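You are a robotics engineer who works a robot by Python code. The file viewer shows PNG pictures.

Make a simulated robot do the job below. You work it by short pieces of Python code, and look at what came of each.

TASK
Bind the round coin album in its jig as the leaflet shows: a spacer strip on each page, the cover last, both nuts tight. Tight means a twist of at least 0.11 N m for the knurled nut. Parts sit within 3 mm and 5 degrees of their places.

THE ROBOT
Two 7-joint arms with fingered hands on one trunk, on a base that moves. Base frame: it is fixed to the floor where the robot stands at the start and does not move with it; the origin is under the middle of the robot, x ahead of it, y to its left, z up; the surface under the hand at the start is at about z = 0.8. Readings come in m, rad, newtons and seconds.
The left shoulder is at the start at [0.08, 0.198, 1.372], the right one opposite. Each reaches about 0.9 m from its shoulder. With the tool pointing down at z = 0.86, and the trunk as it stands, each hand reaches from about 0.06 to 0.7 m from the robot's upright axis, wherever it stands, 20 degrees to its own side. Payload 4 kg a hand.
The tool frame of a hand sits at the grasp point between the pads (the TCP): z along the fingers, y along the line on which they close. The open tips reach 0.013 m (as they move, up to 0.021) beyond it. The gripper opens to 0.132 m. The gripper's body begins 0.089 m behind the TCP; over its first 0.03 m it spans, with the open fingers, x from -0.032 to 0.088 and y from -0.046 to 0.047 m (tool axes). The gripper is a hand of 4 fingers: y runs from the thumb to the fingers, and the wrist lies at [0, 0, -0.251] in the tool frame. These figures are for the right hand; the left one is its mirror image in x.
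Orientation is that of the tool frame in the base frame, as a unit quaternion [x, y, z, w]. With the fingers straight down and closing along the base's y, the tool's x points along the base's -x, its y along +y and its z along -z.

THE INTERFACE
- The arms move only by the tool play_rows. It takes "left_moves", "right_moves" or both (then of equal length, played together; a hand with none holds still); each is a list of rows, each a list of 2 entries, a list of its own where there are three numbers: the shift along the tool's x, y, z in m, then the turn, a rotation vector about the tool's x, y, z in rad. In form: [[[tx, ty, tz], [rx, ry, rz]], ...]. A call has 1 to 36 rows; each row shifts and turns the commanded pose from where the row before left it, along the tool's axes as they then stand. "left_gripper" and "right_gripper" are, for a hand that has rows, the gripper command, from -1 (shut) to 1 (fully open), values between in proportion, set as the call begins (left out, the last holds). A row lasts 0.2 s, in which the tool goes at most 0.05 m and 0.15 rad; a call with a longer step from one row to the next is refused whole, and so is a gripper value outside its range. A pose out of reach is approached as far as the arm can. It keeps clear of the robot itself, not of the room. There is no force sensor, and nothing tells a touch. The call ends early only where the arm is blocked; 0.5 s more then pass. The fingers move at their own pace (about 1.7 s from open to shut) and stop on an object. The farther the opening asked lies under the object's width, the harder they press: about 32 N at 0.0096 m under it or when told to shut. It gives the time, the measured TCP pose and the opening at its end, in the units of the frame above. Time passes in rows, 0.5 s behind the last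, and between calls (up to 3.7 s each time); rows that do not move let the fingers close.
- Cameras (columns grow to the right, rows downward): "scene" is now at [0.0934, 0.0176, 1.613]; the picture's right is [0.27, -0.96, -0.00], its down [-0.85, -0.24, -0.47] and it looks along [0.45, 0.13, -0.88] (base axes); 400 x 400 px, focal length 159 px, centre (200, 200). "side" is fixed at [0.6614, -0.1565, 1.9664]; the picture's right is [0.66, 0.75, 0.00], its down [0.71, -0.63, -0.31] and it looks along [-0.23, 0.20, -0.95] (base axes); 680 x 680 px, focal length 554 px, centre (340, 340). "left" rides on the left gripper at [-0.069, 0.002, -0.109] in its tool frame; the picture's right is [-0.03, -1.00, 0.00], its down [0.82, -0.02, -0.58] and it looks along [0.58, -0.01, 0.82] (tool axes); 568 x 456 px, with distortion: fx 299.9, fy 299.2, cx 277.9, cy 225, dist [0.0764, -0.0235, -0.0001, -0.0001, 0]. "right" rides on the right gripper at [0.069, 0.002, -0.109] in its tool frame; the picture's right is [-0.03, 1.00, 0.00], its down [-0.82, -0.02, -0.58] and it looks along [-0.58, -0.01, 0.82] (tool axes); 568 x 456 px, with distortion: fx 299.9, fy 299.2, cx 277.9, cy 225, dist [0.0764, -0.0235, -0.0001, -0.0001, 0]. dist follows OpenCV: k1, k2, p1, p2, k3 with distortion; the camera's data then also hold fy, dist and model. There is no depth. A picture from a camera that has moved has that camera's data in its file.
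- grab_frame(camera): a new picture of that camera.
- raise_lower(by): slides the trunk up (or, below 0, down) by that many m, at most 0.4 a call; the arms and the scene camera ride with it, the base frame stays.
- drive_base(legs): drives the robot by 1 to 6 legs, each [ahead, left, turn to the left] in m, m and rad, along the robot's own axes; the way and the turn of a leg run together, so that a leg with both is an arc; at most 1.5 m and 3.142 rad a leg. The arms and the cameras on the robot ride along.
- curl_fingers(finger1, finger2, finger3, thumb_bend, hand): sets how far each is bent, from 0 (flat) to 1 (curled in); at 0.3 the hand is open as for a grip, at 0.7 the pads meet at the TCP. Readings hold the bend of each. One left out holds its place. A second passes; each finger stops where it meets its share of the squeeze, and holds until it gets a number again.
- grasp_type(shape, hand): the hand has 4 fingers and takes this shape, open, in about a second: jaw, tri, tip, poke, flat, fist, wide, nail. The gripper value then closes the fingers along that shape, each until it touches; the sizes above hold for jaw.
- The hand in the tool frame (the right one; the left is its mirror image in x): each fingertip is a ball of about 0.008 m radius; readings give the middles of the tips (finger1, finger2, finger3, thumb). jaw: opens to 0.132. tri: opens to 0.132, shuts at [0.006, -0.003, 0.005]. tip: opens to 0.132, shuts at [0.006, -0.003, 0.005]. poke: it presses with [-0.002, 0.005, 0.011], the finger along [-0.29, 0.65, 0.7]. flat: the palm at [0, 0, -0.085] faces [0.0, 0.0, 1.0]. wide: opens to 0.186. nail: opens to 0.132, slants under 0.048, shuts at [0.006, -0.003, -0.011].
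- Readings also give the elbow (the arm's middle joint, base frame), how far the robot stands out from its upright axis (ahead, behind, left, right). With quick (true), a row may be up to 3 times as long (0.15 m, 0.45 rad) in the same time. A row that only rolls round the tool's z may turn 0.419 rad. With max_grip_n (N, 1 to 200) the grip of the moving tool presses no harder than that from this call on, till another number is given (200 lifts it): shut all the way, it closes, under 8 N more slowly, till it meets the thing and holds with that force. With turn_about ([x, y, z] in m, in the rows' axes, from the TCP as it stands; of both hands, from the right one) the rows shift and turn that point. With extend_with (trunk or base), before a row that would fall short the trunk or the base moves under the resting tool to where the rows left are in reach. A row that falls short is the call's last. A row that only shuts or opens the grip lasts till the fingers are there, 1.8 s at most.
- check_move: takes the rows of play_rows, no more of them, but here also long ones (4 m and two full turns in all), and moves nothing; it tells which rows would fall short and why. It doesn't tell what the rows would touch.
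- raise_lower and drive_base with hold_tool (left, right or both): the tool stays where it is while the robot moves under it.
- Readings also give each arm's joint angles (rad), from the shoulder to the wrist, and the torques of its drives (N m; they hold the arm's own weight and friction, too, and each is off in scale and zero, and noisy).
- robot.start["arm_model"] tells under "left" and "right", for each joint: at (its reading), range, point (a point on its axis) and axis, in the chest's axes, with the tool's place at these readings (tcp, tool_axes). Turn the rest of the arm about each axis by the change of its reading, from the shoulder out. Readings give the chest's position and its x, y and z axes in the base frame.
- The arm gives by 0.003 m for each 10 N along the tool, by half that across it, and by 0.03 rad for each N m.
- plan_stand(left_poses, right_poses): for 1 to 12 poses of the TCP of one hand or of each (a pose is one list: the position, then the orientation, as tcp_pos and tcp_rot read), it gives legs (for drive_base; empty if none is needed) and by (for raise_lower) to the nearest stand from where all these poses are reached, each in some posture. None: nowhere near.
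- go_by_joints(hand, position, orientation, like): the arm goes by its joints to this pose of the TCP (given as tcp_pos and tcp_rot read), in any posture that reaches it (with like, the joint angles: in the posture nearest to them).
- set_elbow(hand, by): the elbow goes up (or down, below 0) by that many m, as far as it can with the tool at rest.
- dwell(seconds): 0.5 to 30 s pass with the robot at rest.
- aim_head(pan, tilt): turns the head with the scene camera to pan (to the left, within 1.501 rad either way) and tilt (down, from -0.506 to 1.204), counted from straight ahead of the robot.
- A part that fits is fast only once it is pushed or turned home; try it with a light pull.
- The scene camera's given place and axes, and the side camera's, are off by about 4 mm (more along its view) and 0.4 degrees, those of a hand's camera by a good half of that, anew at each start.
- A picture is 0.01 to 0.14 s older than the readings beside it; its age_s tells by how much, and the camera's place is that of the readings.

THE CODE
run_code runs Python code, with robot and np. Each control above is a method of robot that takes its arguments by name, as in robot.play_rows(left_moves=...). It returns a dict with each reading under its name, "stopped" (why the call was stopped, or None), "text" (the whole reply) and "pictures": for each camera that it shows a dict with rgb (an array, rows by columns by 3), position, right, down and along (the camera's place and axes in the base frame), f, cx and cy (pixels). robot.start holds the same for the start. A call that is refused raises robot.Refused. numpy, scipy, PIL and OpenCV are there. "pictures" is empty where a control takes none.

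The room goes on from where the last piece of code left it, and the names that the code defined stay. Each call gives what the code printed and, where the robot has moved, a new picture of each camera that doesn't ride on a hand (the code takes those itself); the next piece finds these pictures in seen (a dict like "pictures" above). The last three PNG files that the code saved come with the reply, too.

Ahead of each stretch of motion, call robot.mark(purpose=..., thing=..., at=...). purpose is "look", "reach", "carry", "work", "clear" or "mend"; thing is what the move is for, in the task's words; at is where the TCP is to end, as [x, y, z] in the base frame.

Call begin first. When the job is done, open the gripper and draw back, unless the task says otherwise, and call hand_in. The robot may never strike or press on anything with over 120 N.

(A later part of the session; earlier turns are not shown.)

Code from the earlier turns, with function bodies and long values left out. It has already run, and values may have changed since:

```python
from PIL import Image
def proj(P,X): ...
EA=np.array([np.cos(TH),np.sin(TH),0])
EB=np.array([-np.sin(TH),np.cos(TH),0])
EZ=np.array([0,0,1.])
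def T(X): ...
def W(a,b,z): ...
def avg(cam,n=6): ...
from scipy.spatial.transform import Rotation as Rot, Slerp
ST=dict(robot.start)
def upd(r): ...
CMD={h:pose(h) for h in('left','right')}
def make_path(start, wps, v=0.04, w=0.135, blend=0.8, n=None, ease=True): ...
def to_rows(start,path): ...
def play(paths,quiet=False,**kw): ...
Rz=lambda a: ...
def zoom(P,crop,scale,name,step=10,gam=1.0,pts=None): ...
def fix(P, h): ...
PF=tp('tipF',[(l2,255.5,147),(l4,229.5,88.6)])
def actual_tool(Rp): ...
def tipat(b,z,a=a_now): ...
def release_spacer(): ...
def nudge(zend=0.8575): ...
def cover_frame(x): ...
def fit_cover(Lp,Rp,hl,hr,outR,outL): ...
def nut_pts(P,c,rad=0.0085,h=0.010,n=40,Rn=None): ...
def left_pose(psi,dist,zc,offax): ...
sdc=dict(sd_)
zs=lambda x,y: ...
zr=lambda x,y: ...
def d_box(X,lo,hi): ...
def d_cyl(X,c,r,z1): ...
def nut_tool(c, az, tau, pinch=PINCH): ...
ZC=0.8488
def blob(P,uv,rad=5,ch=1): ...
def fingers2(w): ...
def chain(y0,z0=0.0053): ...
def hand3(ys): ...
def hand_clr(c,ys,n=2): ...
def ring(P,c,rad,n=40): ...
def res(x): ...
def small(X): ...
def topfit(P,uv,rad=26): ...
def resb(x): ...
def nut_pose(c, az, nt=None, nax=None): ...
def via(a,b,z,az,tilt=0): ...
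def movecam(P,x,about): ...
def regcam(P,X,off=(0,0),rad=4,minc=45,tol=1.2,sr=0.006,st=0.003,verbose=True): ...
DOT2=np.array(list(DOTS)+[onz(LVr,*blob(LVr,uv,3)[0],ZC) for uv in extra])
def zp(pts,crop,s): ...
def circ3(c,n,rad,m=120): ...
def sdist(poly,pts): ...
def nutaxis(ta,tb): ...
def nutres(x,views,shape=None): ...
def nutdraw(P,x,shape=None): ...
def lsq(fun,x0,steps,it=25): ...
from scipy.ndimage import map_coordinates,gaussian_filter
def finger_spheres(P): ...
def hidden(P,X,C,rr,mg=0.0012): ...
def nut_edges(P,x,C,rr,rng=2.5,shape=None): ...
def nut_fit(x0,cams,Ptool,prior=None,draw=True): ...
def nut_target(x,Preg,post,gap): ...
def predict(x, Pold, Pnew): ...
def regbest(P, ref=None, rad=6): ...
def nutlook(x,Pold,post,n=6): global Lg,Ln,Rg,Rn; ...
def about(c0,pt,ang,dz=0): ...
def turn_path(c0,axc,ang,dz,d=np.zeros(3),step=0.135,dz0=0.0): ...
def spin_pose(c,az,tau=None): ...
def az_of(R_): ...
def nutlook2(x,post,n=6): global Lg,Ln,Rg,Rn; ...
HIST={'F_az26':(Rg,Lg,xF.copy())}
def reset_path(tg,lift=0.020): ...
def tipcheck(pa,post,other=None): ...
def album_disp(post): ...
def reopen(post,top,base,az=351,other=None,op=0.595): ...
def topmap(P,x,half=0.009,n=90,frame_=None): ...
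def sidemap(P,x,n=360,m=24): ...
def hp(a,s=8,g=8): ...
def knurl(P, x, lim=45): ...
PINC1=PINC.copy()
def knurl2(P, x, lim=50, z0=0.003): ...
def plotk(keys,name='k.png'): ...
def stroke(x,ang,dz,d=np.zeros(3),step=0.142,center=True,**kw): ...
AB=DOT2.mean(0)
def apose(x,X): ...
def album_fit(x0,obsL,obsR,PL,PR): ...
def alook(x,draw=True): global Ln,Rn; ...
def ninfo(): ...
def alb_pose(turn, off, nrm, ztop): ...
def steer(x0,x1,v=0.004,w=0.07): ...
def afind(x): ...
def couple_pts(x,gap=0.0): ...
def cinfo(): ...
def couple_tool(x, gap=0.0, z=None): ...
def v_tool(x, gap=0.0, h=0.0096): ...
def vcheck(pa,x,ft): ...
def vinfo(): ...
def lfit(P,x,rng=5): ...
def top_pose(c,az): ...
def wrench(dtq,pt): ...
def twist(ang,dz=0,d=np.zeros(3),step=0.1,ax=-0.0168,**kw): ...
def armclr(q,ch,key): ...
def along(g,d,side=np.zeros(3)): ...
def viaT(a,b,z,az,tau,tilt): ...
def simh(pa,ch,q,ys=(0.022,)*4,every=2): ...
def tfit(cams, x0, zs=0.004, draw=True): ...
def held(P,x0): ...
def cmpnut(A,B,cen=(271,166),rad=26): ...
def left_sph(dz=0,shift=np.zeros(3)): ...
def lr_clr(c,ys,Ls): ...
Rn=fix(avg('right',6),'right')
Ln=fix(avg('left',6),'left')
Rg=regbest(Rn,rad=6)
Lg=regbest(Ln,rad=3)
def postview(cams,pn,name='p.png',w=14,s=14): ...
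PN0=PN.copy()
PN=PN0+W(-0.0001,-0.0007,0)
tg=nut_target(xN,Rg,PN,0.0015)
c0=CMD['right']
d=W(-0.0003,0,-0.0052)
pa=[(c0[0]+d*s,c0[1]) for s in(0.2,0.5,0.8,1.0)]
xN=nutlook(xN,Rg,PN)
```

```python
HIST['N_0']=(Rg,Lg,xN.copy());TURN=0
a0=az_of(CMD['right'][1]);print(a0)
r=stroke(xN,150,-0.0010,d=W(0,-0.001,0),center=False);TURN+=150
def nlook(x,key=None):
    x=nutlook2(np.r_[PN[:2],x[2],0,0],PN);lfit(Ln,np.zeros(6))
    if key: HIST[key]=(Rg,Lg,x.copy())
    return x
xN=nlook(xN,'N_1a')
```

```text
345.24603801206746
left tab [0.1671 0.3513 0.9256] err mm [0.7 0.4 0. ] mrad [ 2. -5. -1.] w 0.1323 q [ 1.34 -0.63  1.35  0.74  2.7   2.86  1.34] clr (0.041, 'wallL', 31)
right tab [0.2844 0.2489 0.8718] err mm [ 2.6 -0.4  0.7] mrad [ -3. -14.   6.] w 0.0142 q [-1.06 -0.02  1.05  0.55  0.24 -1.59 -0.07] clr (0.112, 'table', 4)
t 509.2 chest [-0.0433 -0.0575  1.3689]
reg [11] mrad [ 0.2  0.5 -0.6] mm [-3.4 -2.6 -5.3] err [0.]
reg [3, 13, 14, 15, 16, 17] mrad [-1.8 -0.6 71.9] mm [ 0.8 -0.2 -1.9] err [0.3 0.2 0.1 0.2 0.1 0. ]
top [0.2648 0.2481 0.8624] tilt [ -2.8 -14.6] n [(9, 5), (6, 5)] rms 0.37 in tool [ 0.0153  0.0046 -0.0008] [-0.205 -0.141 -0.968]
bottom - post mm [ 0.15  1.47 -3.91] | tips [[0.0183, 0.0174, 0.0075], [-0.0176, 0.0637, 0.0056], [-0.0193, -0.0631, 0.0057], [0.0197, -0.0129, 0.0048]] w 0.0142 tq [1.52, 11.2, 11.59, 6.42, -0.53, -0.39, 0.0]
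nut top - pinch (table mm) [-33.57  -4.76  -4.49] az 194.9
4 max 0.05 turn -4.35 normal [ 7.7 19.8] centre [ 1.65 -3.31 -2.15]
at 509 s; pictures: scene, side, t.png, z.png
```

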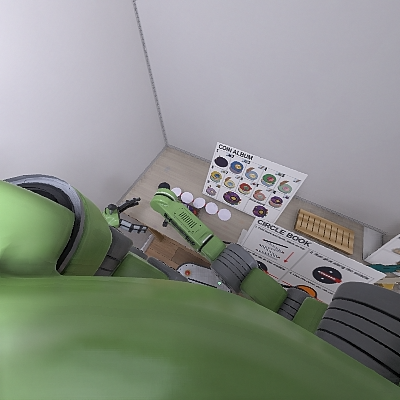

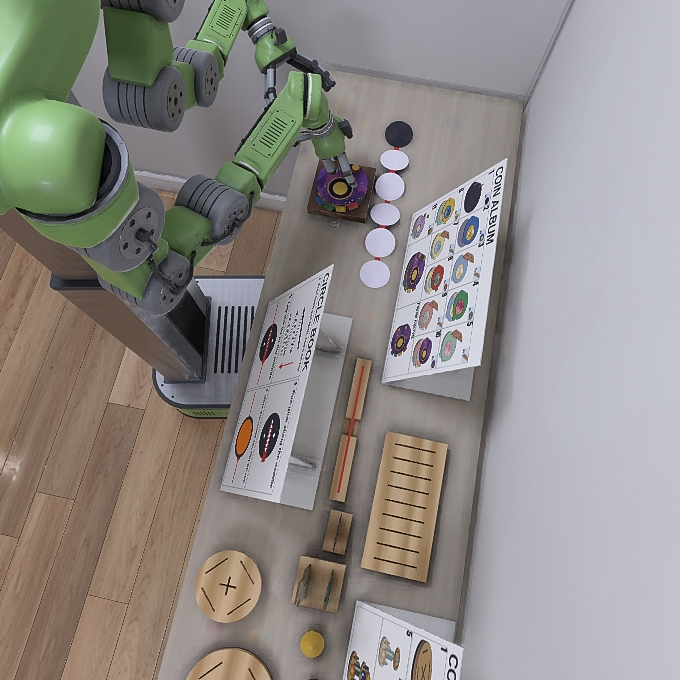

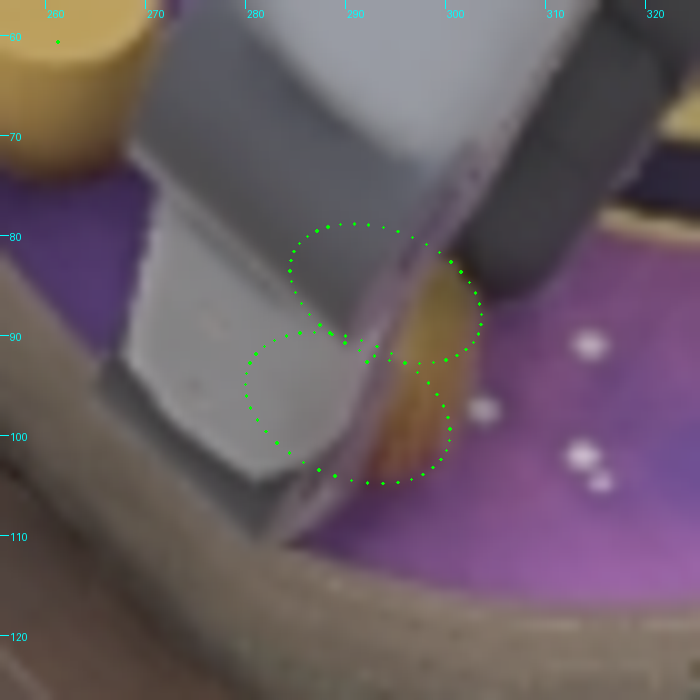

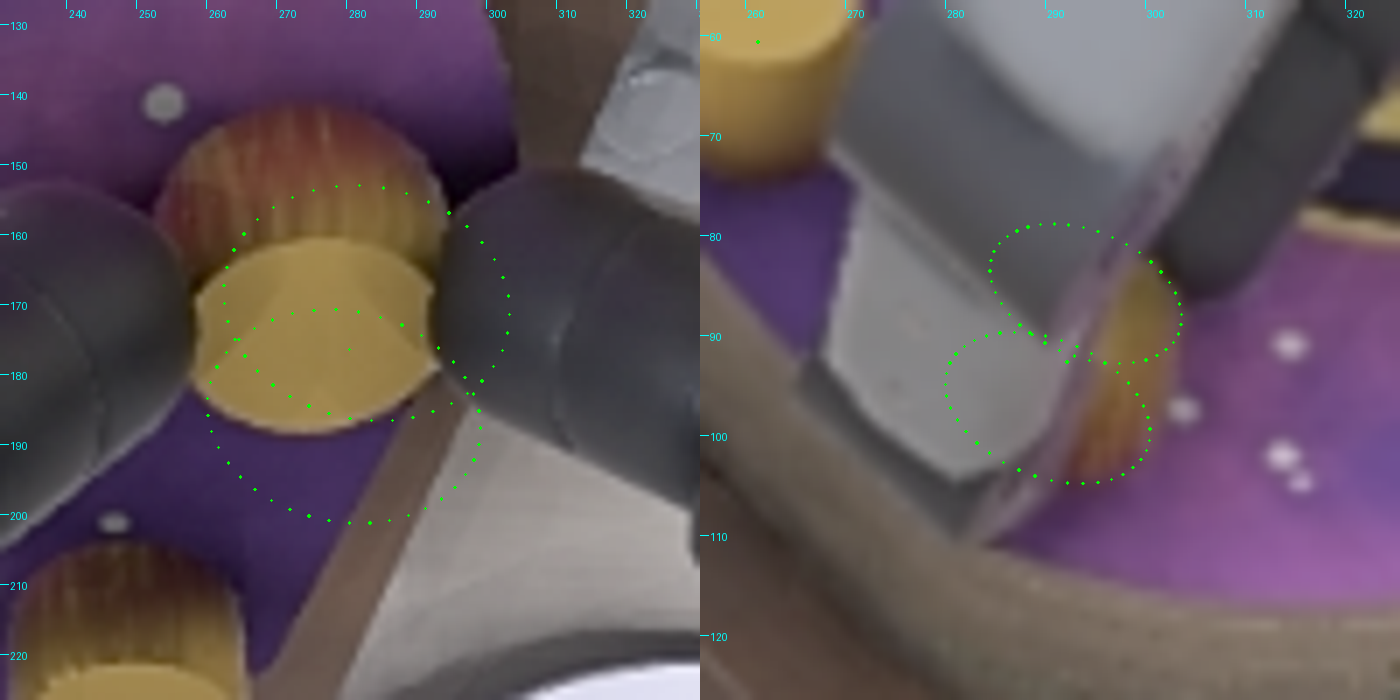

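```python
ims=[]
for P in (HIST['N_0'][1],Ln):
    zoom(P,(200,0,420,190),4,'/tmp/t.png',step=10,gam=0.7);ims.append(np.array(Image.open('/tmp/t.png').convert('RGB')))
Image.fromarray(np.hstack(ims)).save('l.png');Image.fromarray((255*(Rn['rgb']/255)**0.7).astype(np.uint8)).resize((1136,912),Image.LANCZOS).save('r.png')
S=dict(sdc);S['rgb']=avg('side',4)['rgb'];zoom(S,(290,130,400,240),8,'s.png',step=10)
```

```text
at 509 s; pictures: l.png, r.png, s.png
```

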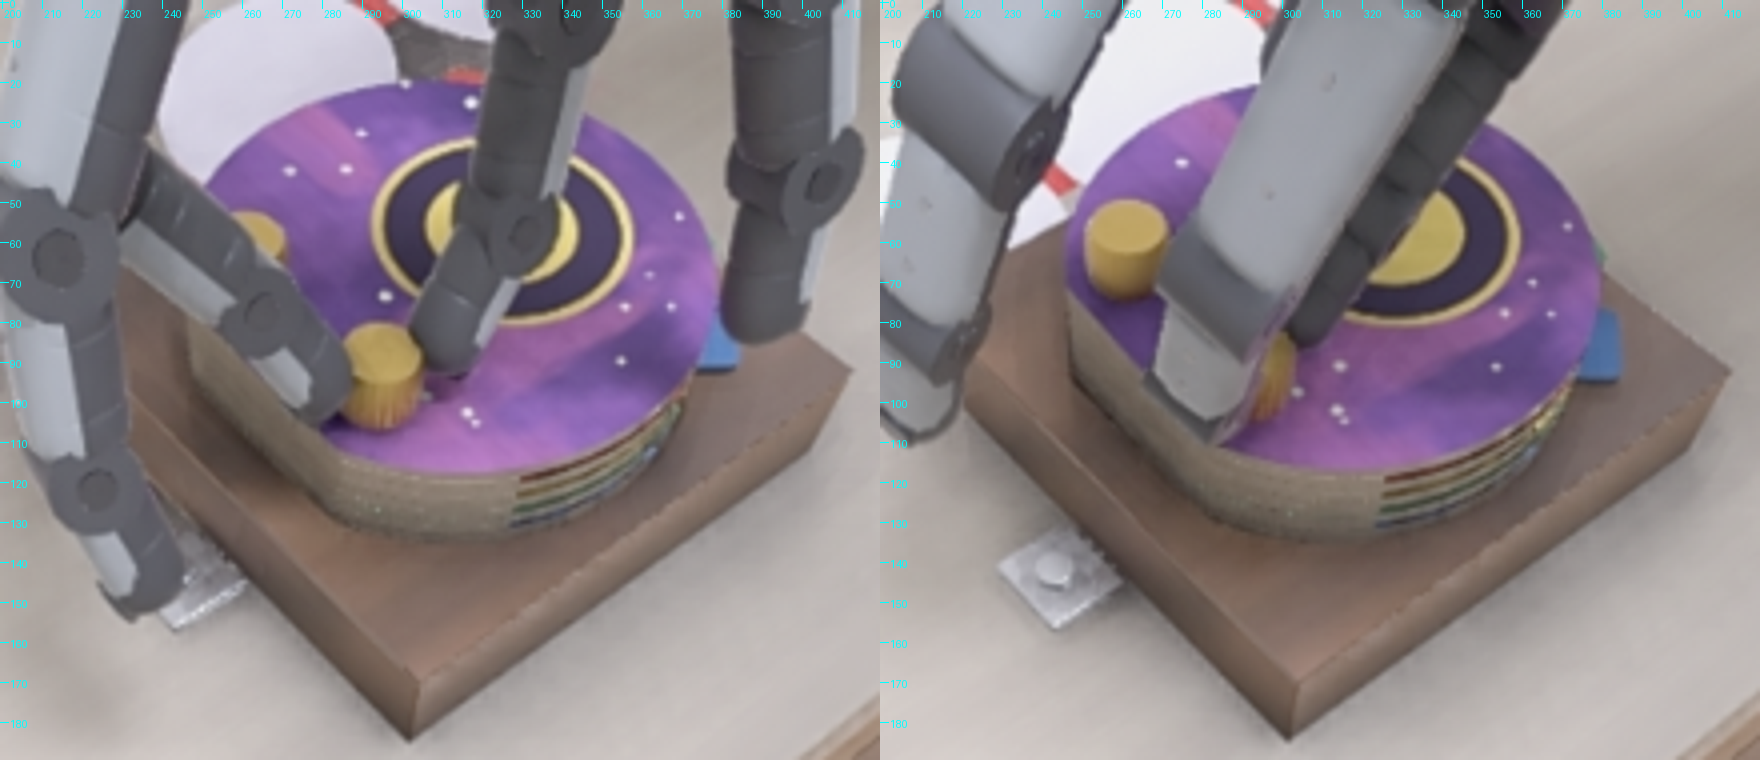

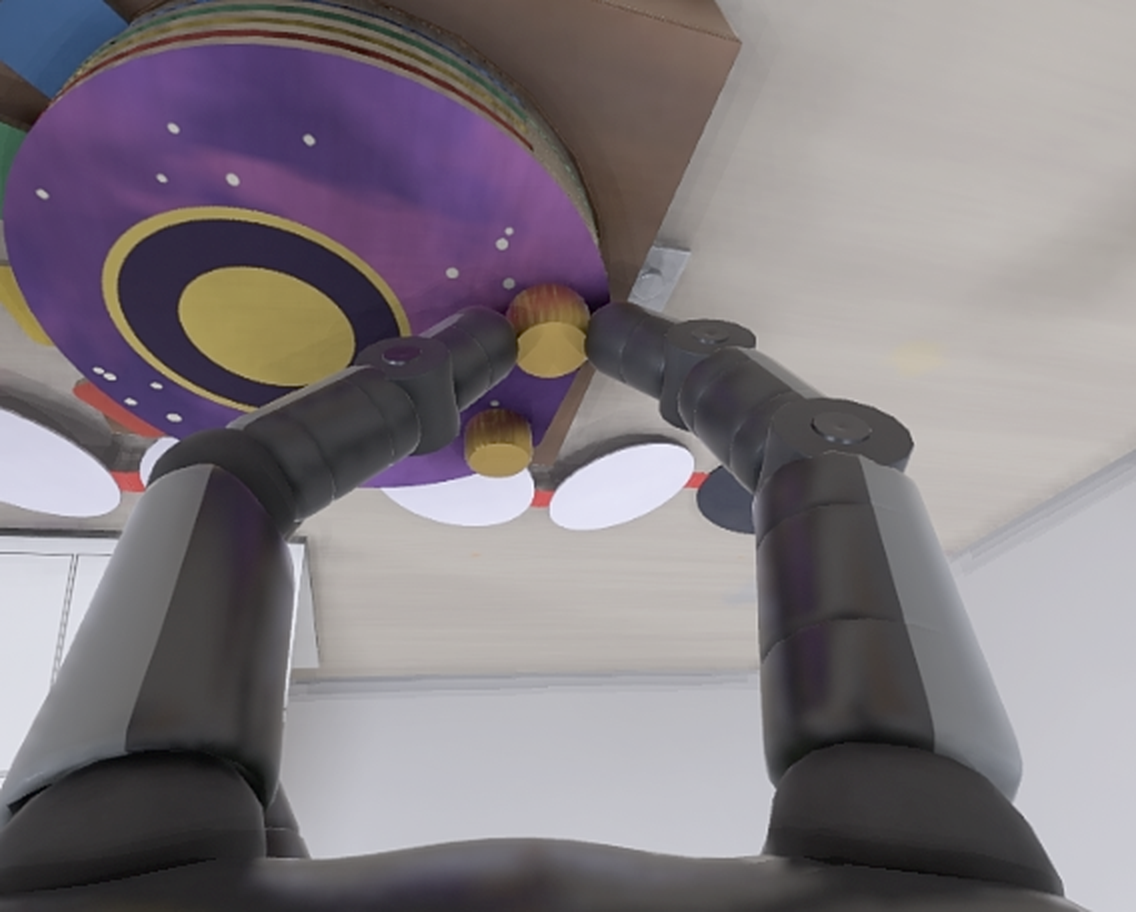

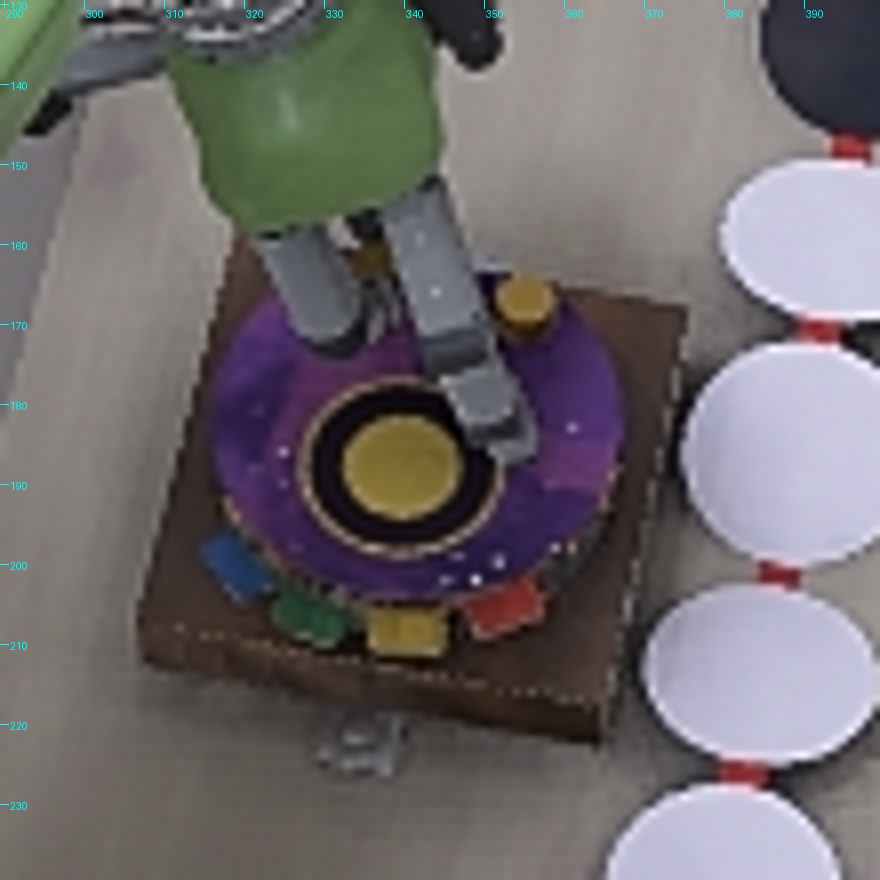

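```python
xa_=alook(alb_pose(-4.2,(0,-1.3),(2,0),0.8601),rng=6)
Rc=movecam(Rn,xa_[6:],AB);print('hand offset real-CMD',np.round(1000*T(Rc['toolp']-CMD['right'][0]),1),'cam corr',np.round(1000*xa_[6:9],1),np.round(1000*T(xa_[9:]),1))
def toalb(P,x):
    # camera in the album's own frame
    Ri=Rot.from_rotvec(x[:3]).inv();Q=dict(P);f=lambda X:AB+Ri.apply(X-AB-x[3:6])
    Q['position']=f(P['position'])
    for k in('right','down','along'):Q[k]=Ri.apply(P[k])
    if 'toolp' in P: Q['toolp']=f(P['toolp']);Q['toolR']=Ri.as_matrix()@P['toolR']
    return Q
Rg=toalb(Rc,xa_);Lg=toalb(Ln,xa_);xN=nut_fit(np.r_[PN[:2],0.8622,0,0],[Rg],Rg);print(np.round(1000*T(apose(xa_,PN)-PN),1))
```

```text
dots 9 12 worst 0.39 | turn -4.67 deg normal mrad [4.9 0.1] centre - nominal mm [-0.14 -0.4   1.42] | centre in tool [ 0.0144 -0.0426  0.0168] tq [1.52, 11.2, 11.59, 6.42, -0.53, -0.39, 0.0] w 0.0142
hand offset real-CMD [1.8 1.8 3. ] cam corr [-1.1  0.6  2. ] [-0.   1.   2.7]
top [0.2656 0.2494 0.8617] tilt [-0.3  0.3] n [(31, 20)] rms 0.16 in tool [0.0172 0.0028 0.006 ] [-0.319  0.088 -0.944]
[3.2 1.3 1.5]
at 509 s; pictures: l.png, t.png, z.png
```

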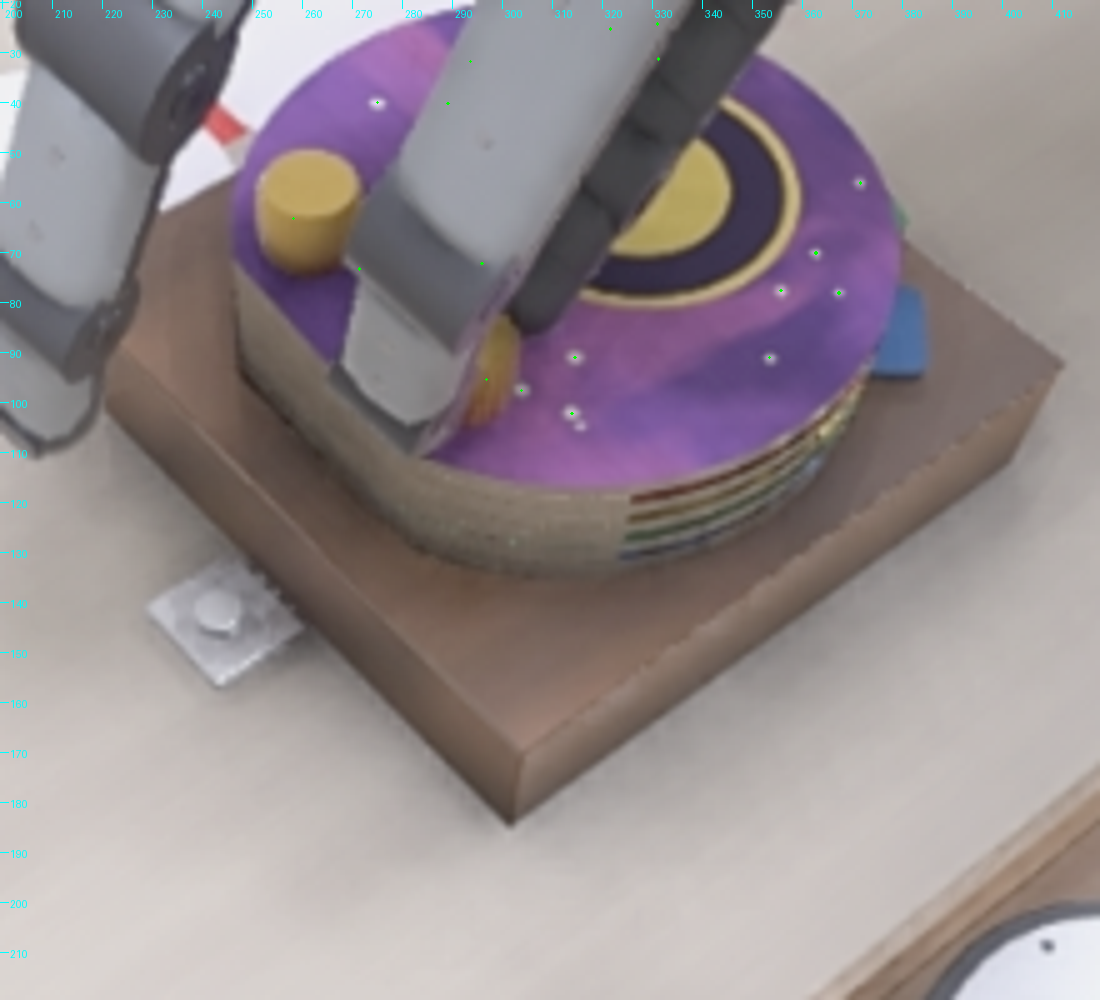

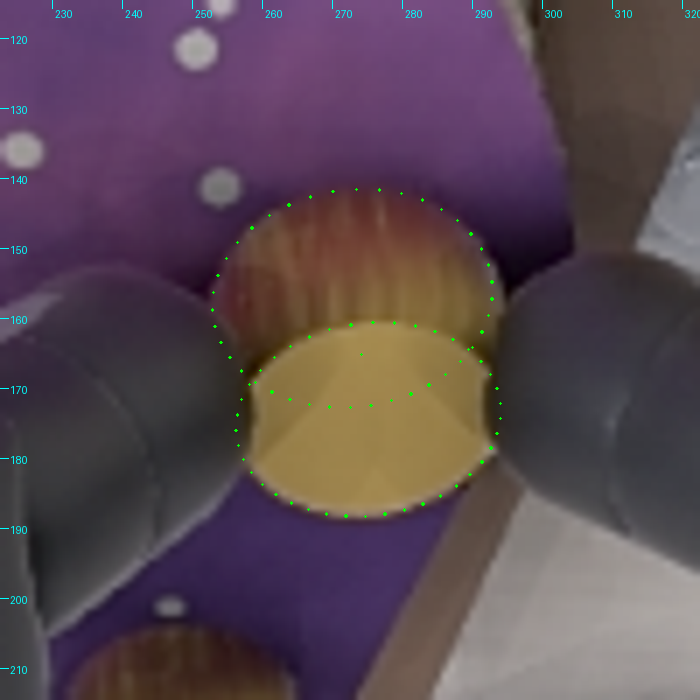

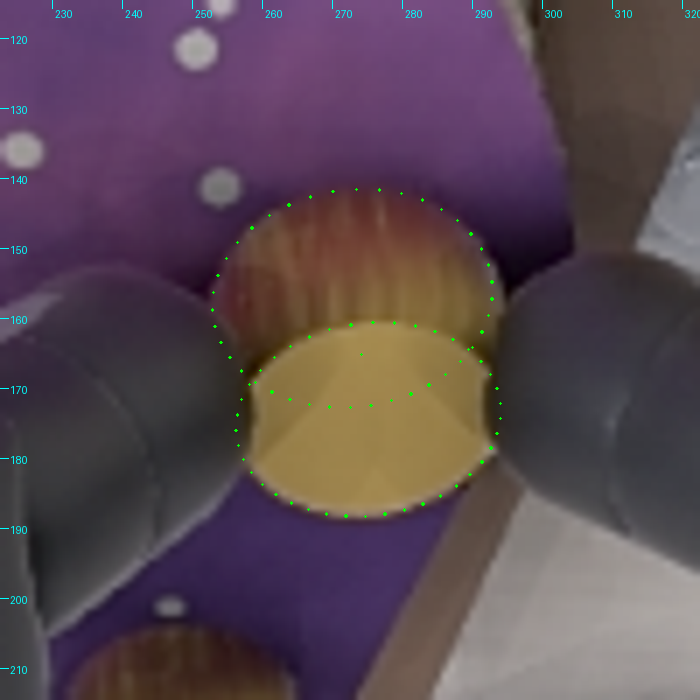

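```python
EPS=np.array([-0.0015,0.0010,0])
def spin(nt,ang,dz,d=np.zeros(3),step=0.142,nd=5,**kw):
    c0=CMD['right'];axc=c0[0]+c0[1]@nt;pa=turn_path(c0,axc,np.radians(ang),dz,step=step)
    pa=[(p+d*min(1,(i+1)/min(nd,len(pa))),R_) for i,(p,R_) in enumerate(pa)]
    sub=pa[::-1][::int(np.ceil(len(pa)/36))][::-1]
    r=robot.check_move(right_moves=to_rows(c0,sub));assert r['text'].startswith('every'),r['text']
    robot.mark(purpose='work',thing='second knurled nut',at=[float(v) for v in pa[-1][0]])
    return play({'right':pa},**kw)
r=spin(np.array([0.0180,0.0024,0.005])+EPS,160,-0.0008,d=W(-0.0028,-0.0009,0));TURN+=160
def nlook(key=None,z=0.862,find=False,two=True):
    global xa_,Rg,Lg,Rc,xN
    if find: xa_=afind2(xa_)
    xa_=alook(xa_,draw=False,rng=6);Rc=movecam(Rn,xa_[6:],AB);Rg=toalb(Rc,xa_);Lg=toalb(Ln,xa_)
    xN=nut_fit(np.r_[PN[:2],z,0,0],[Rg,Lg] if two else [Rg],Rg)
    print('az %.1f'%az_of(Rc['toolR']),'post moved',np.round(1000*T(apose(xa_,PN)-PN),1),'real-CMD',np.round(1000*T(Rc['toolp']-CMD['right'][0]),1),'tips',np.round(1000*np.array(ST['right_fingertips']),1).tolist())
    if key: HIST[key]=(Rg,Lg,xN.copy())
def afind2(x):
    robot.grab_frame(camera='left');P=fix(avg('left',4),'left');g=gaussian_filter(P['rgb'][...,1].astype(float),1.0)-gaussian_filter(P['rgb'][...,1].astype(float),3.0);best=(-1,None)
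    for th in np.arange(-8,5.1,0.75):
        X=apose(alb_pose(th,(0,0),(3,0),0.8608),DOT2)
        for da in np.arange(-0.005,0.0051,0.0005):
            db=np.arange(-0.005,0.0051,0.0005);uv=proj(P,X[None]+da*EA+db[:,None,None]*EB);s=np.clip(map_coordinates(g,[uv[...,1],uv[...,0]],order=1),0,30).sum(1);k=s.argmax()
            if s[k]>best[0]: best=(s[k],(th,da,db[k]))
    th,da,db=best[1];y=alb_pose(th,(1000*da,1000*db),(3,0),0.8608);y[9:]=W(-0.001,0.0005,0.002);return y
nlook('N_1b',find=True)
```

```text
left tab [0.1676 0.3516 0.9253] err mm [ 1.1  0.7 -0.3] mrad [ 1. -5. -3.] w 0.1323 q [ 1.34 -0.7   1.52  0.65  2.68  2.88  1.33] clr (0.04, 'wallL', 31)
right tab [0.2533 0.2427 0.8715] err mm [ 2.8 -0.5  1.2] mrad [-2. 10.  5.] w 0.0145 q [-0.97  0.83  0.47  0.02  0.74 -1.97  2.76] clr (0.109, 'table', 4)
t 514.2 chest [-0.0415 -0.0565  1.3446]
dots 6 9 worst 0.51 | turn -0.29 deg normal mrad [1.1 0.5] centre - nominal mm [-1.02  0.17  1.09] | centre in tool [0.0155 0.0447 0.0232] tq [0.28, 17.44, 11.86, 5.81, 0.49, -0.24, -0.07] w 0.0145
top [0.2652 0.249  0.8614] tilt [-0.1 -0.5] n [(30, 20), (0, 0)] rms 0.12 in tool [0.0158 0.0014 0.0062] [-0.302  0.088 -0.949]
az 34.9 post moved [-0.8  0.3  1.1] real-CMD [2.  0.1 2.6] tips [[18.2, 16.1, 7.7], [-17.6, 63.7, 5.6], [-18.4, -64.0, 5.2], [17.6, -13.9, 4.7]]
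at 514 s; pictures: scene, side, t.png, z.png
```

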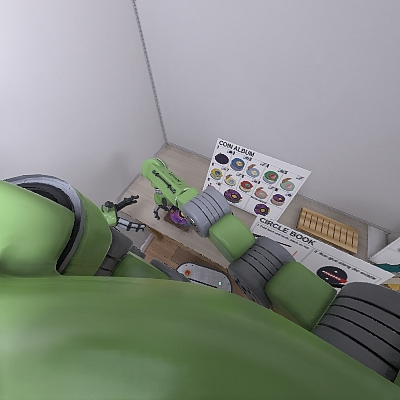

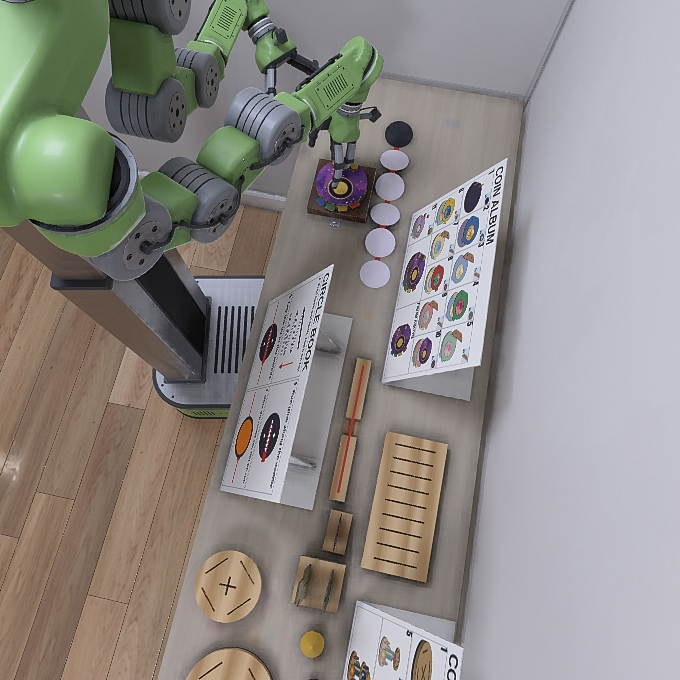

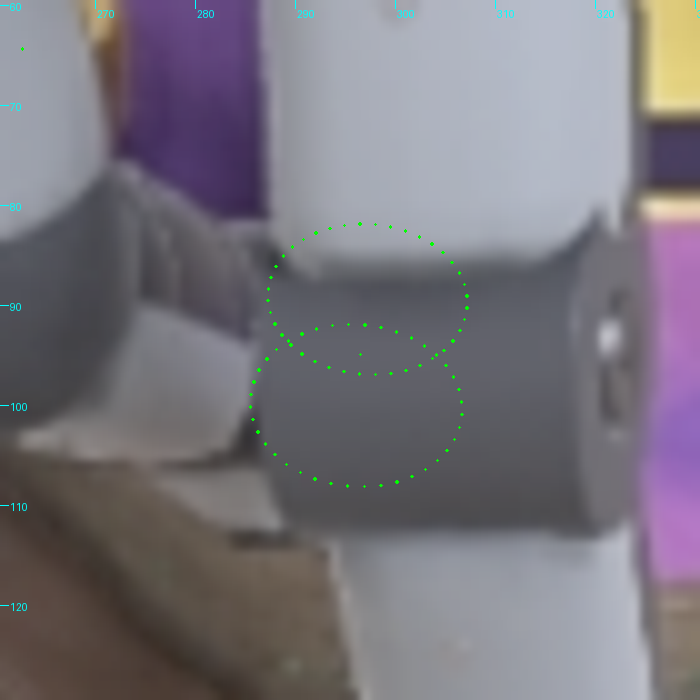

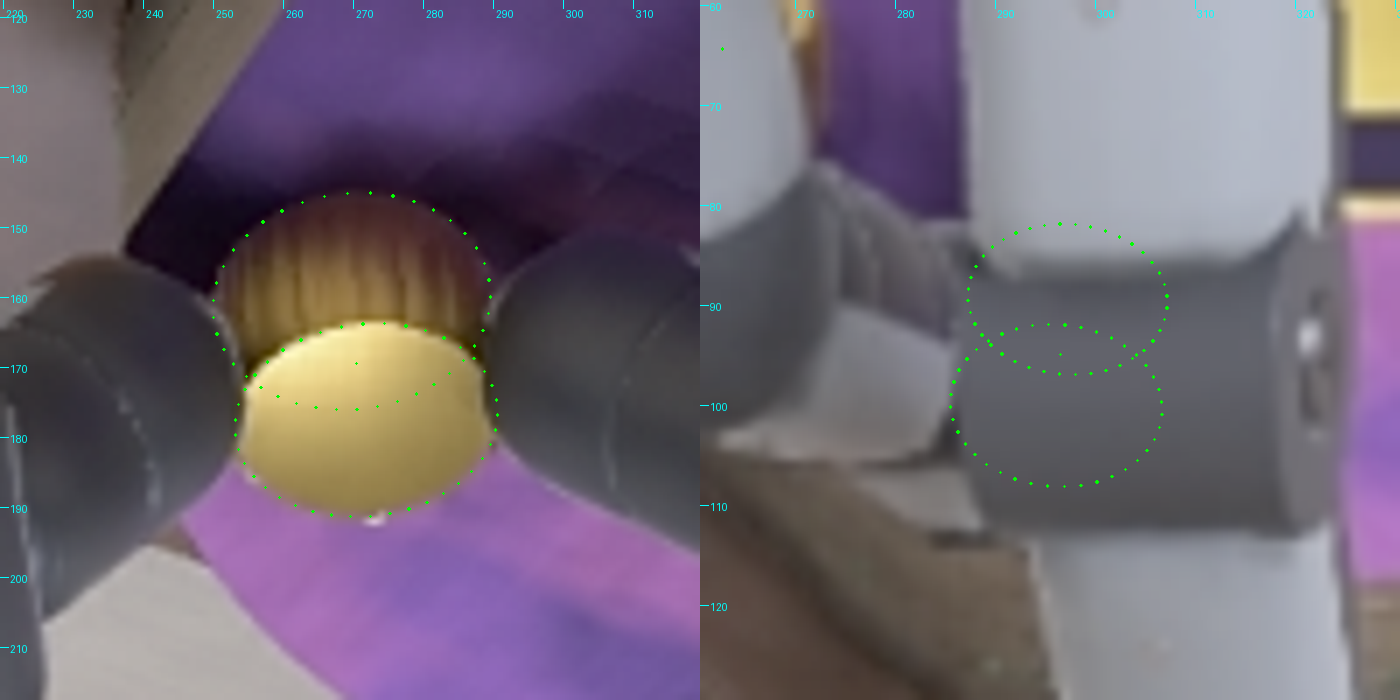

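```python
def reset2(tg,lift=0.020):
    c0=CMD['right'];ang=np.radians((az_of(tg[1])-az_of(c0[1]))%360);top=(tg[0]+EZ*lift,tg[1]@Rz(ang))
    pa=make_path(c0,[(c0[0]+EZ*0.011,c0[1],0.008),(top[0],top[1],0.01)],w=0.12,blend=0.3)
    n=int(np.ceil(ang/0.405))+1;w=np.ones(n);w[0]=w[-1]=0.5;s=np.cumsum(w)/w.sum()
    pa+=[(top[0],top[1]@Rz(-ang*t)) for t in s]
    pa+=[(tg[0]+EZ*lift*s_,tg[1]) for s_ in(0.8,0.45,0.15,0)]
    return pa
def tipcheck2(pa,ft,top):
    out=[]
    for cc in pa:
        X=cc[0]+W(0.0005,0.001,0.0008)+np.array(ft)@cc[1].T;d=lambda c,t:np.hypot(np.maximum(np.linalg.norm((X-c)[:,:2],axis=1)-0.009,0),np.maximum(X[:,2]-t,0))-0.0088
        out.append((d(PN,top).min(),d(PF,0.8603).min(),X[:,2].min()-0.0088-ZC))
    print('rows',len(pa),'clear of near nut, far nut, cover (mm)',np.round(1000*np.min(out,0),1),np.argmin(out,0))
def pin1(top,az,depth=0.0015):
    D=(apose(xa_,PN)-PN)*[1,1,0];return nut_tool(np.r_[PN[:2],top]+D+W(-0.0003,-0.001,-0.0008-depth),np.radians(az),np.radians(6.5),pinch=PINC1)
tg=pin1(0.8619,351);pa=reset2(tg);ft=np.array(ST['right_fingertips']);ft[0,1:]=(0.025,0.0053);ft[3,1:]=(-0.025,0.005)
tipcheck2(pa,ft,0.862);print(robot.check_move(right_moves=to_rows(CMD['right'],pa))['text'][:200])
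Ls=left_sph();print(min(lr_clr(c,(0.025,0.064,0.064,0.025),Ls) for c in pa))
```

```text
rows 24 clear of near nut, far nut, cover (mm) [4.3 6.  2.8] [ 0 14 23]
every row is in reach
right fingertips at the last pose, as now bent (base frame): [[0.071, 0.344, 0.857], [0.062, 0.285, 0.863], [0.003, 0.398, 0.865], [0.058, 0.371, 0.86]]
(0.044, 34, 72)
at 514 s; pictures: scene, side
```

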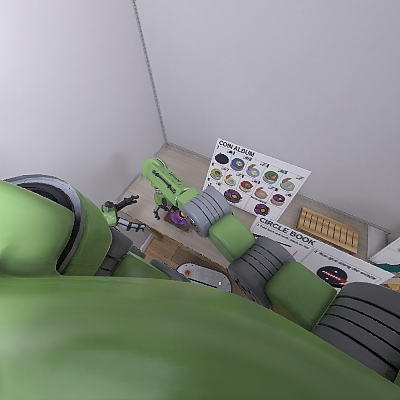

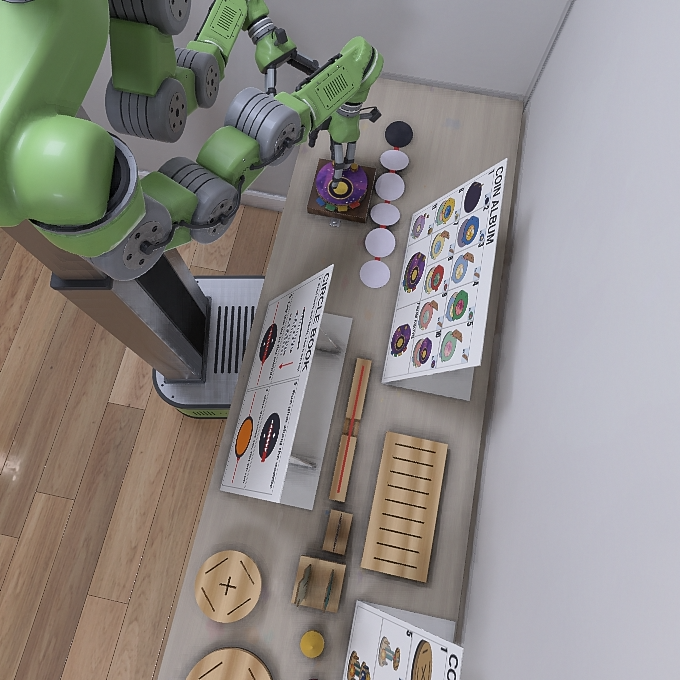

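```python
def regrip1(top,az=351,depth=0.0015,tgfun=None):
    global xa_
    robot.mark(purpose='reach',thing='second knurled nut',at=[float(v) for v in (tgfun or pin1)(top,az,depth)[0]])
    r=upd(robot.curl_fingers(finger1=0.595,thumb_bend=0.595,hand='right'));print(ST['right_bend'],ST['right_grip_width']);assert ST['right_grip_width']>0.028
    xa_=alook(afind2(xa_),draw=False,rng=6)
    tg=(tgfun or pin1)(top,az,depth);pa=reset2(tg);tipcheck2(pa,ST['right_fingertips'],top)
    r=robot.check_move(right_moves=to_rows(CMD['right'],pa));assert r['text'].startswith('every'),r['text']
    return play({'right':pa})
r=regrip1(0.8619);nlook('N_2s',z=0.862,find=True)
```

```text
[0.6, 0.36, 0.36, 0.58] 0.036
dots 7 12 worst 0.63 | turn -0.14 deg normal mrad [ 0.4 -0.3] centre - nominal mm [-1.02  0.05  1.14] | centre in tool [0.0158 0.0449 0.0231] tq [1.13, 17.72, 11.75, 6.12, 0.15, -0.31, -0.03] w 0.036
rows 24 clear of near nut, far nut, cover (mm) [3.3 6.  1.4] [ 0 14 23]
left tab [0.1674 0.3514 0.9254] err mm [ 1.   0.5 -0.2] mrad [-1. -4. -2.] w 0.1323 q [ 1.34 -0.71  1.54  0.64  2.68  2.88  1.33] clr (0.041, 'wallL', 31)
right tab [0.2492 0.2497 0.8678] err mm [ 2.6 -1.4  0.9] mrad [ 5. 10. -1.] w 0.0376 q [-0.97  0.43  0.35  0.99  0.9  -2.23 -2.56] clr (0.112, 'table', 4)
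t 520.5 chest [-0.0428 -0.0579  1.3424]
dots 15 7 worst 0.49 | turn -0.28 deg normal mrad [1.8 1.5] centre - nominal mm [-0.9   0.02  1.1 ] | centre in tool [0.0456 0.0343 0.0144] tq [0.57, 15.16, 11.54, 6.79, 0.07, 0.04, -0.07] w 0.0376
top [0.2654 0.2492 0.8618] tilt [-0.2 -0.5] n [(39, 17), (42, 14)] rms 0.24 in tool [ 0.0165 -0.001   0.0046] [-0.107  0.002 -0.994]
az 350.9 post moved [-0.7  0.1  1.1] real-CMD [ 2.2 -0.3  2.3] tips [[18.2, 26.4, 4.8], [-17.6, 63.7, 5.6], [-18.4, -64.0, 5.2], [17.4, -26.2, 5.2]]
at 520 s; pictures: scene, side, t.png, z.png
```

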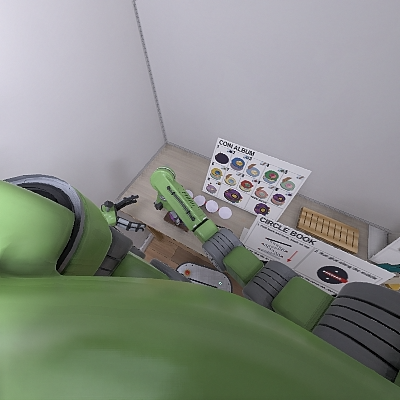

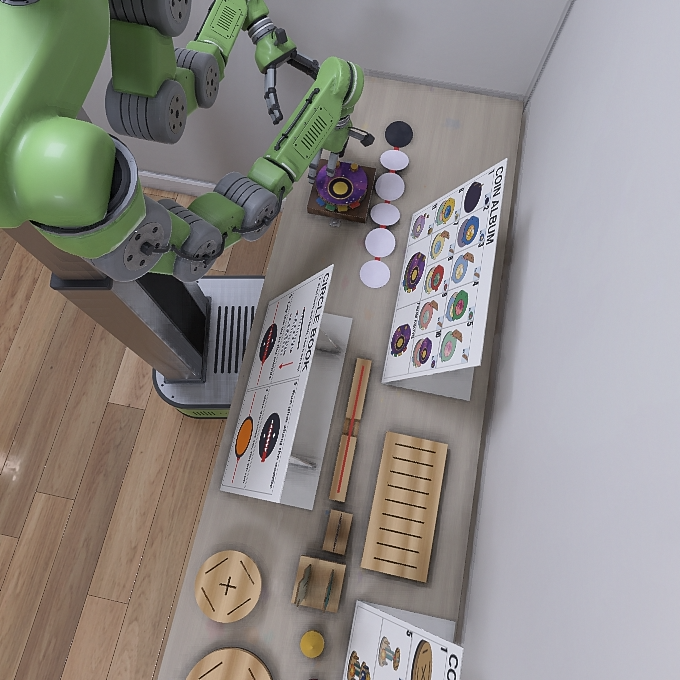

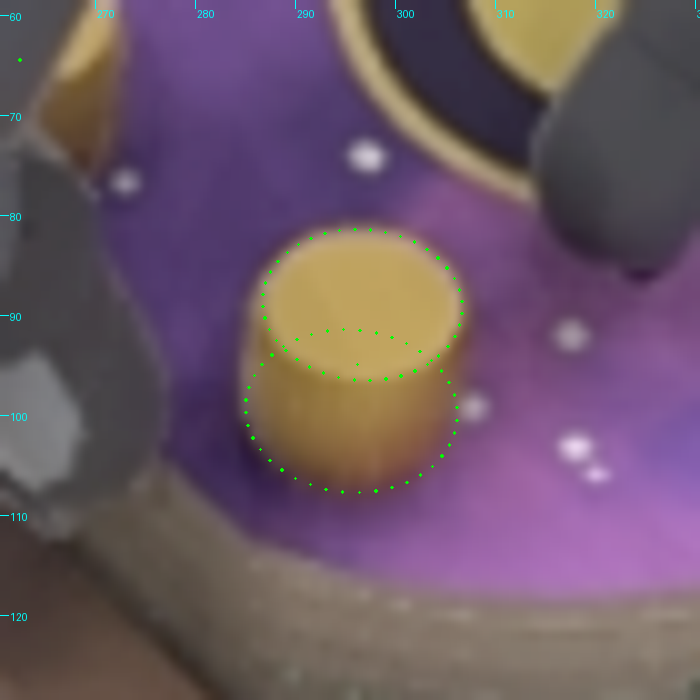

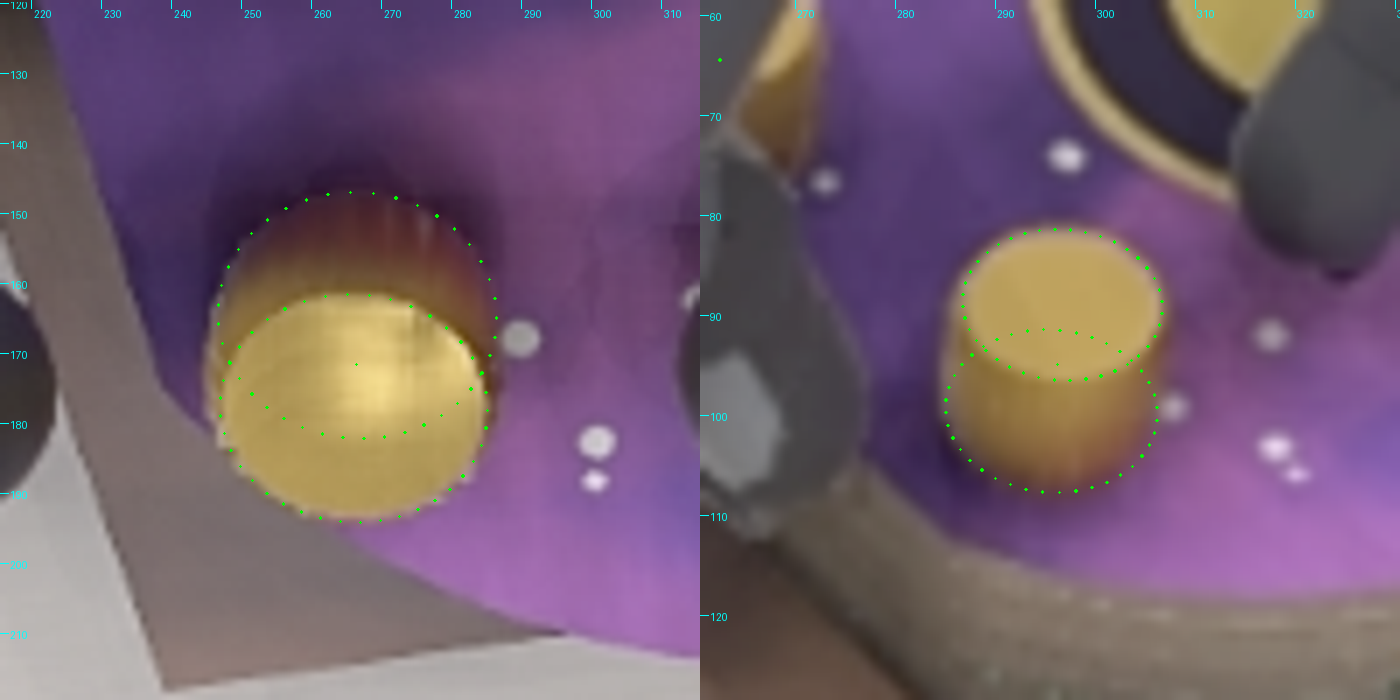

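```python
for k,(P,L_,x) in HIST.items(): print(k,'az %.1f'%az_of(P['toolR']),np.round(T(x[:3]),5),np.round(1000*(x[:3]-P['toolp'])@P['toolR'],1))
c0=CMD['right']
for ang in(310,318,325,332):
    pa=turn_path(c0,c0[0]+c0[1]@np.array([0.0165,0,0.005]),np.radians(ang),-0.0006,step=0.142);sub=pa[::-1][::2][::-1]
    print(ang,robot.check_move(right_moves=to_rows(c0,sub))['text'][:110].replace('\n',' '))
```

```text
F_az26 az 26.7 [0.3089 0.2493 0.861 ] [19.2  4.   1.9]
F_start2 az 351.8 [0.3093 0.2496 0.8618] [20.2 -0.7  0.5]
F_grip2 az 351.0 [0.3094 0.2497 0.8616] [16.3  2.2  2.6]
F_end2 az 22.5 [0.3085 0.2494 0.8602] [16.9  2.6  4.1]
F_start3 az 350.7 [0.3089 0.2497 0.8608] [17.2  2.4  1.8]
F_grip3 az 351.0 [0.3091 0.2496 0.8608] [18.5  3.3  3.4]
F_mid3 az 187.4 [0.3093 0.2499 0.8605] [15.9  3.5  5.2]
F_end3 az 24.0 [0.3086 0.2495 0.8601] [14.9  3.4  4.3]
F_start4 az 352.2 [0.3089 0.2497 0.8604] [16.8  2.1  2.5]
F_grip4 az 353.0 [0.3093 0.2496 0.8598] [19.4  5.4  6. ]
F_start4b az 352.8 [0.3093 0.2497 0.8603] [18.6  1.5  3.1]
F_grip4b az 352.4 [0.3094 0.2498 0.8603] [18.6  0.3  3. ]
F_4a az 216.5 [0.3089 0.2502 0.8604] [20.   0.8  3.7]
F_4b az 210.3 [0.3089 0.2504 0.8602] [18.3 -0.6  4.3]
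F_4c az 25.4 [0.3088 0.2494 0.8594] [15.6  0.7  4.8]
F_start5 az 352.8 [0.3094 0.2498 0.8601] [-17.4   0.6   4.1]
F_grip5 az 352.2 [0.3093 0.25   0.8599] [-18.8  -0.4   3.4]
F_5a az 344.7 [0.3093 0.2498 0.8602] [-18.4  -0.3   4.2]
F_5b az 276.4 [0.309  0.2524 0.8603] [-25.5   1.4   1.8]
F_t0 az 345.1 [0.309  0.2503 0.86  ] [-16.5  -0.   14.2]
F_t1 az 345.1 [0.3091 0.2502 0.8599] [-16.4   2.3  13. ]
F_t2 az 337.5 [0.309  0.2502 0.8599] [-16.1   1.2  12.9]
F_t3 az 337.3 [0.309  0.2502 0.8599] [-16.2   0.   12.2]
F_t4 az 329.6 [0.309  0.2502 0.86  ] [-16.4  -0.6  11.7]
F_t5 az 318.6 [0.3089 0.25   0.86  ] [-16.8  -2.6  10.4]
F_t6 az 317.8 [0.3091 0.25   0.8599] [-16.9   0.2  29.4]
N_0 az 345.8 [0.2656 0.2492 0.8625] [18.4  2.   4.7]
N_1a az 194.9 [0.2648 0.2481 0.8625] [15.3  4.6 -0.8]
N_1b az 35.2 [0.2652 0.249  0.8614] [15.8  1.4  6.2]
N_2s az 351.2 [0.2654 0.2492 0.8619] [16.5 -1.   4.6]
310 every row is in reach right fingertips at the last pose, as now bent (base frame): [[0.089, 0.353, 0.859], [0.
318 every row is in reach right fingertips at the last pose, as now bent (base frame): [[0.088, 0.35, 0.859], [0.1
325 every row is in reach right fingertips at the last pose, as now bent (base frame): [[0.087, 0.347, 0.859], [0.
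332 every row is in reach right fingertips at the last pose, as now bent (base frame): [[0.086, 0.344, 0.859], [0.
at 520 s; pictures: scene, side
```

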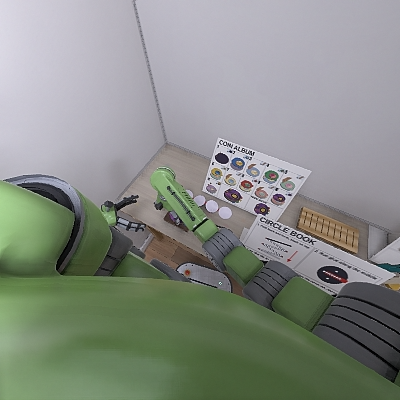

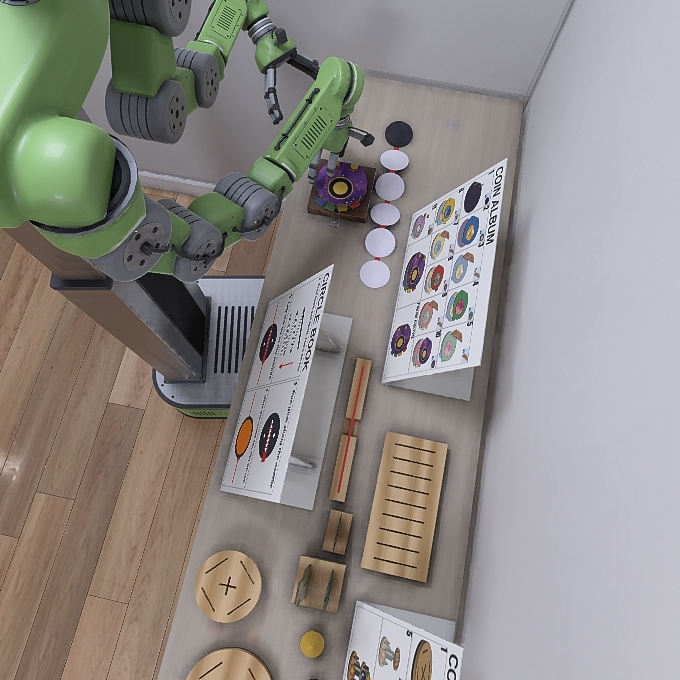

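```python
c0=CMD['right'];d=c0[1]@np.array([-0.0022,-0.001,0])*[1,1,0]-EZ*0.001
r=play({'right':[(c0[0]+d*0.6,c0[1]),(c0[0]+d,c0[1])]},quiet=True,max_grip_n=9)
r=upd(robot.curl_fingers(finger1=0.684,thumb_bend=0.662,hand='right'));print(ST['right_bend'],ST['right_grip_width'])
nlook('N_2g',z=0.8618)
```

```text
[0.64, 0.36, 0.36, 0.66] 0.0173
dots 12 6 worst 0.58 | turn -0.04 deg normal mrad [2.8 0.1] centre - nominal mm [-0.9  -0.07  1.08] | centre in tool [0.0474 0.0364 0.0126] tq [1.42, 14.43, 11.7, 7.3, 0.12, -0.14, 0.02] w 0.0173
top [0.2656 0.2497 0.8618] tilt [-0.7 -0.5] n [(35, 11), (30, 15)] rms 0.23 in tool [0.0183 0.0009 0.0028] [-0.113  0.003 -0.994]
az 350.8 post moved [-0.9 -0.1  1.1] real-CMD [2.7 0.8 1.7] tips [[17.0, 16.8, 6.1], [-17.6, 63.7, 5.6], [-18.4, -64.0, 5.2], [17.2, -15.5, 4.6]]
at 522 s; pictures: scene, side, t.png, z.png
```

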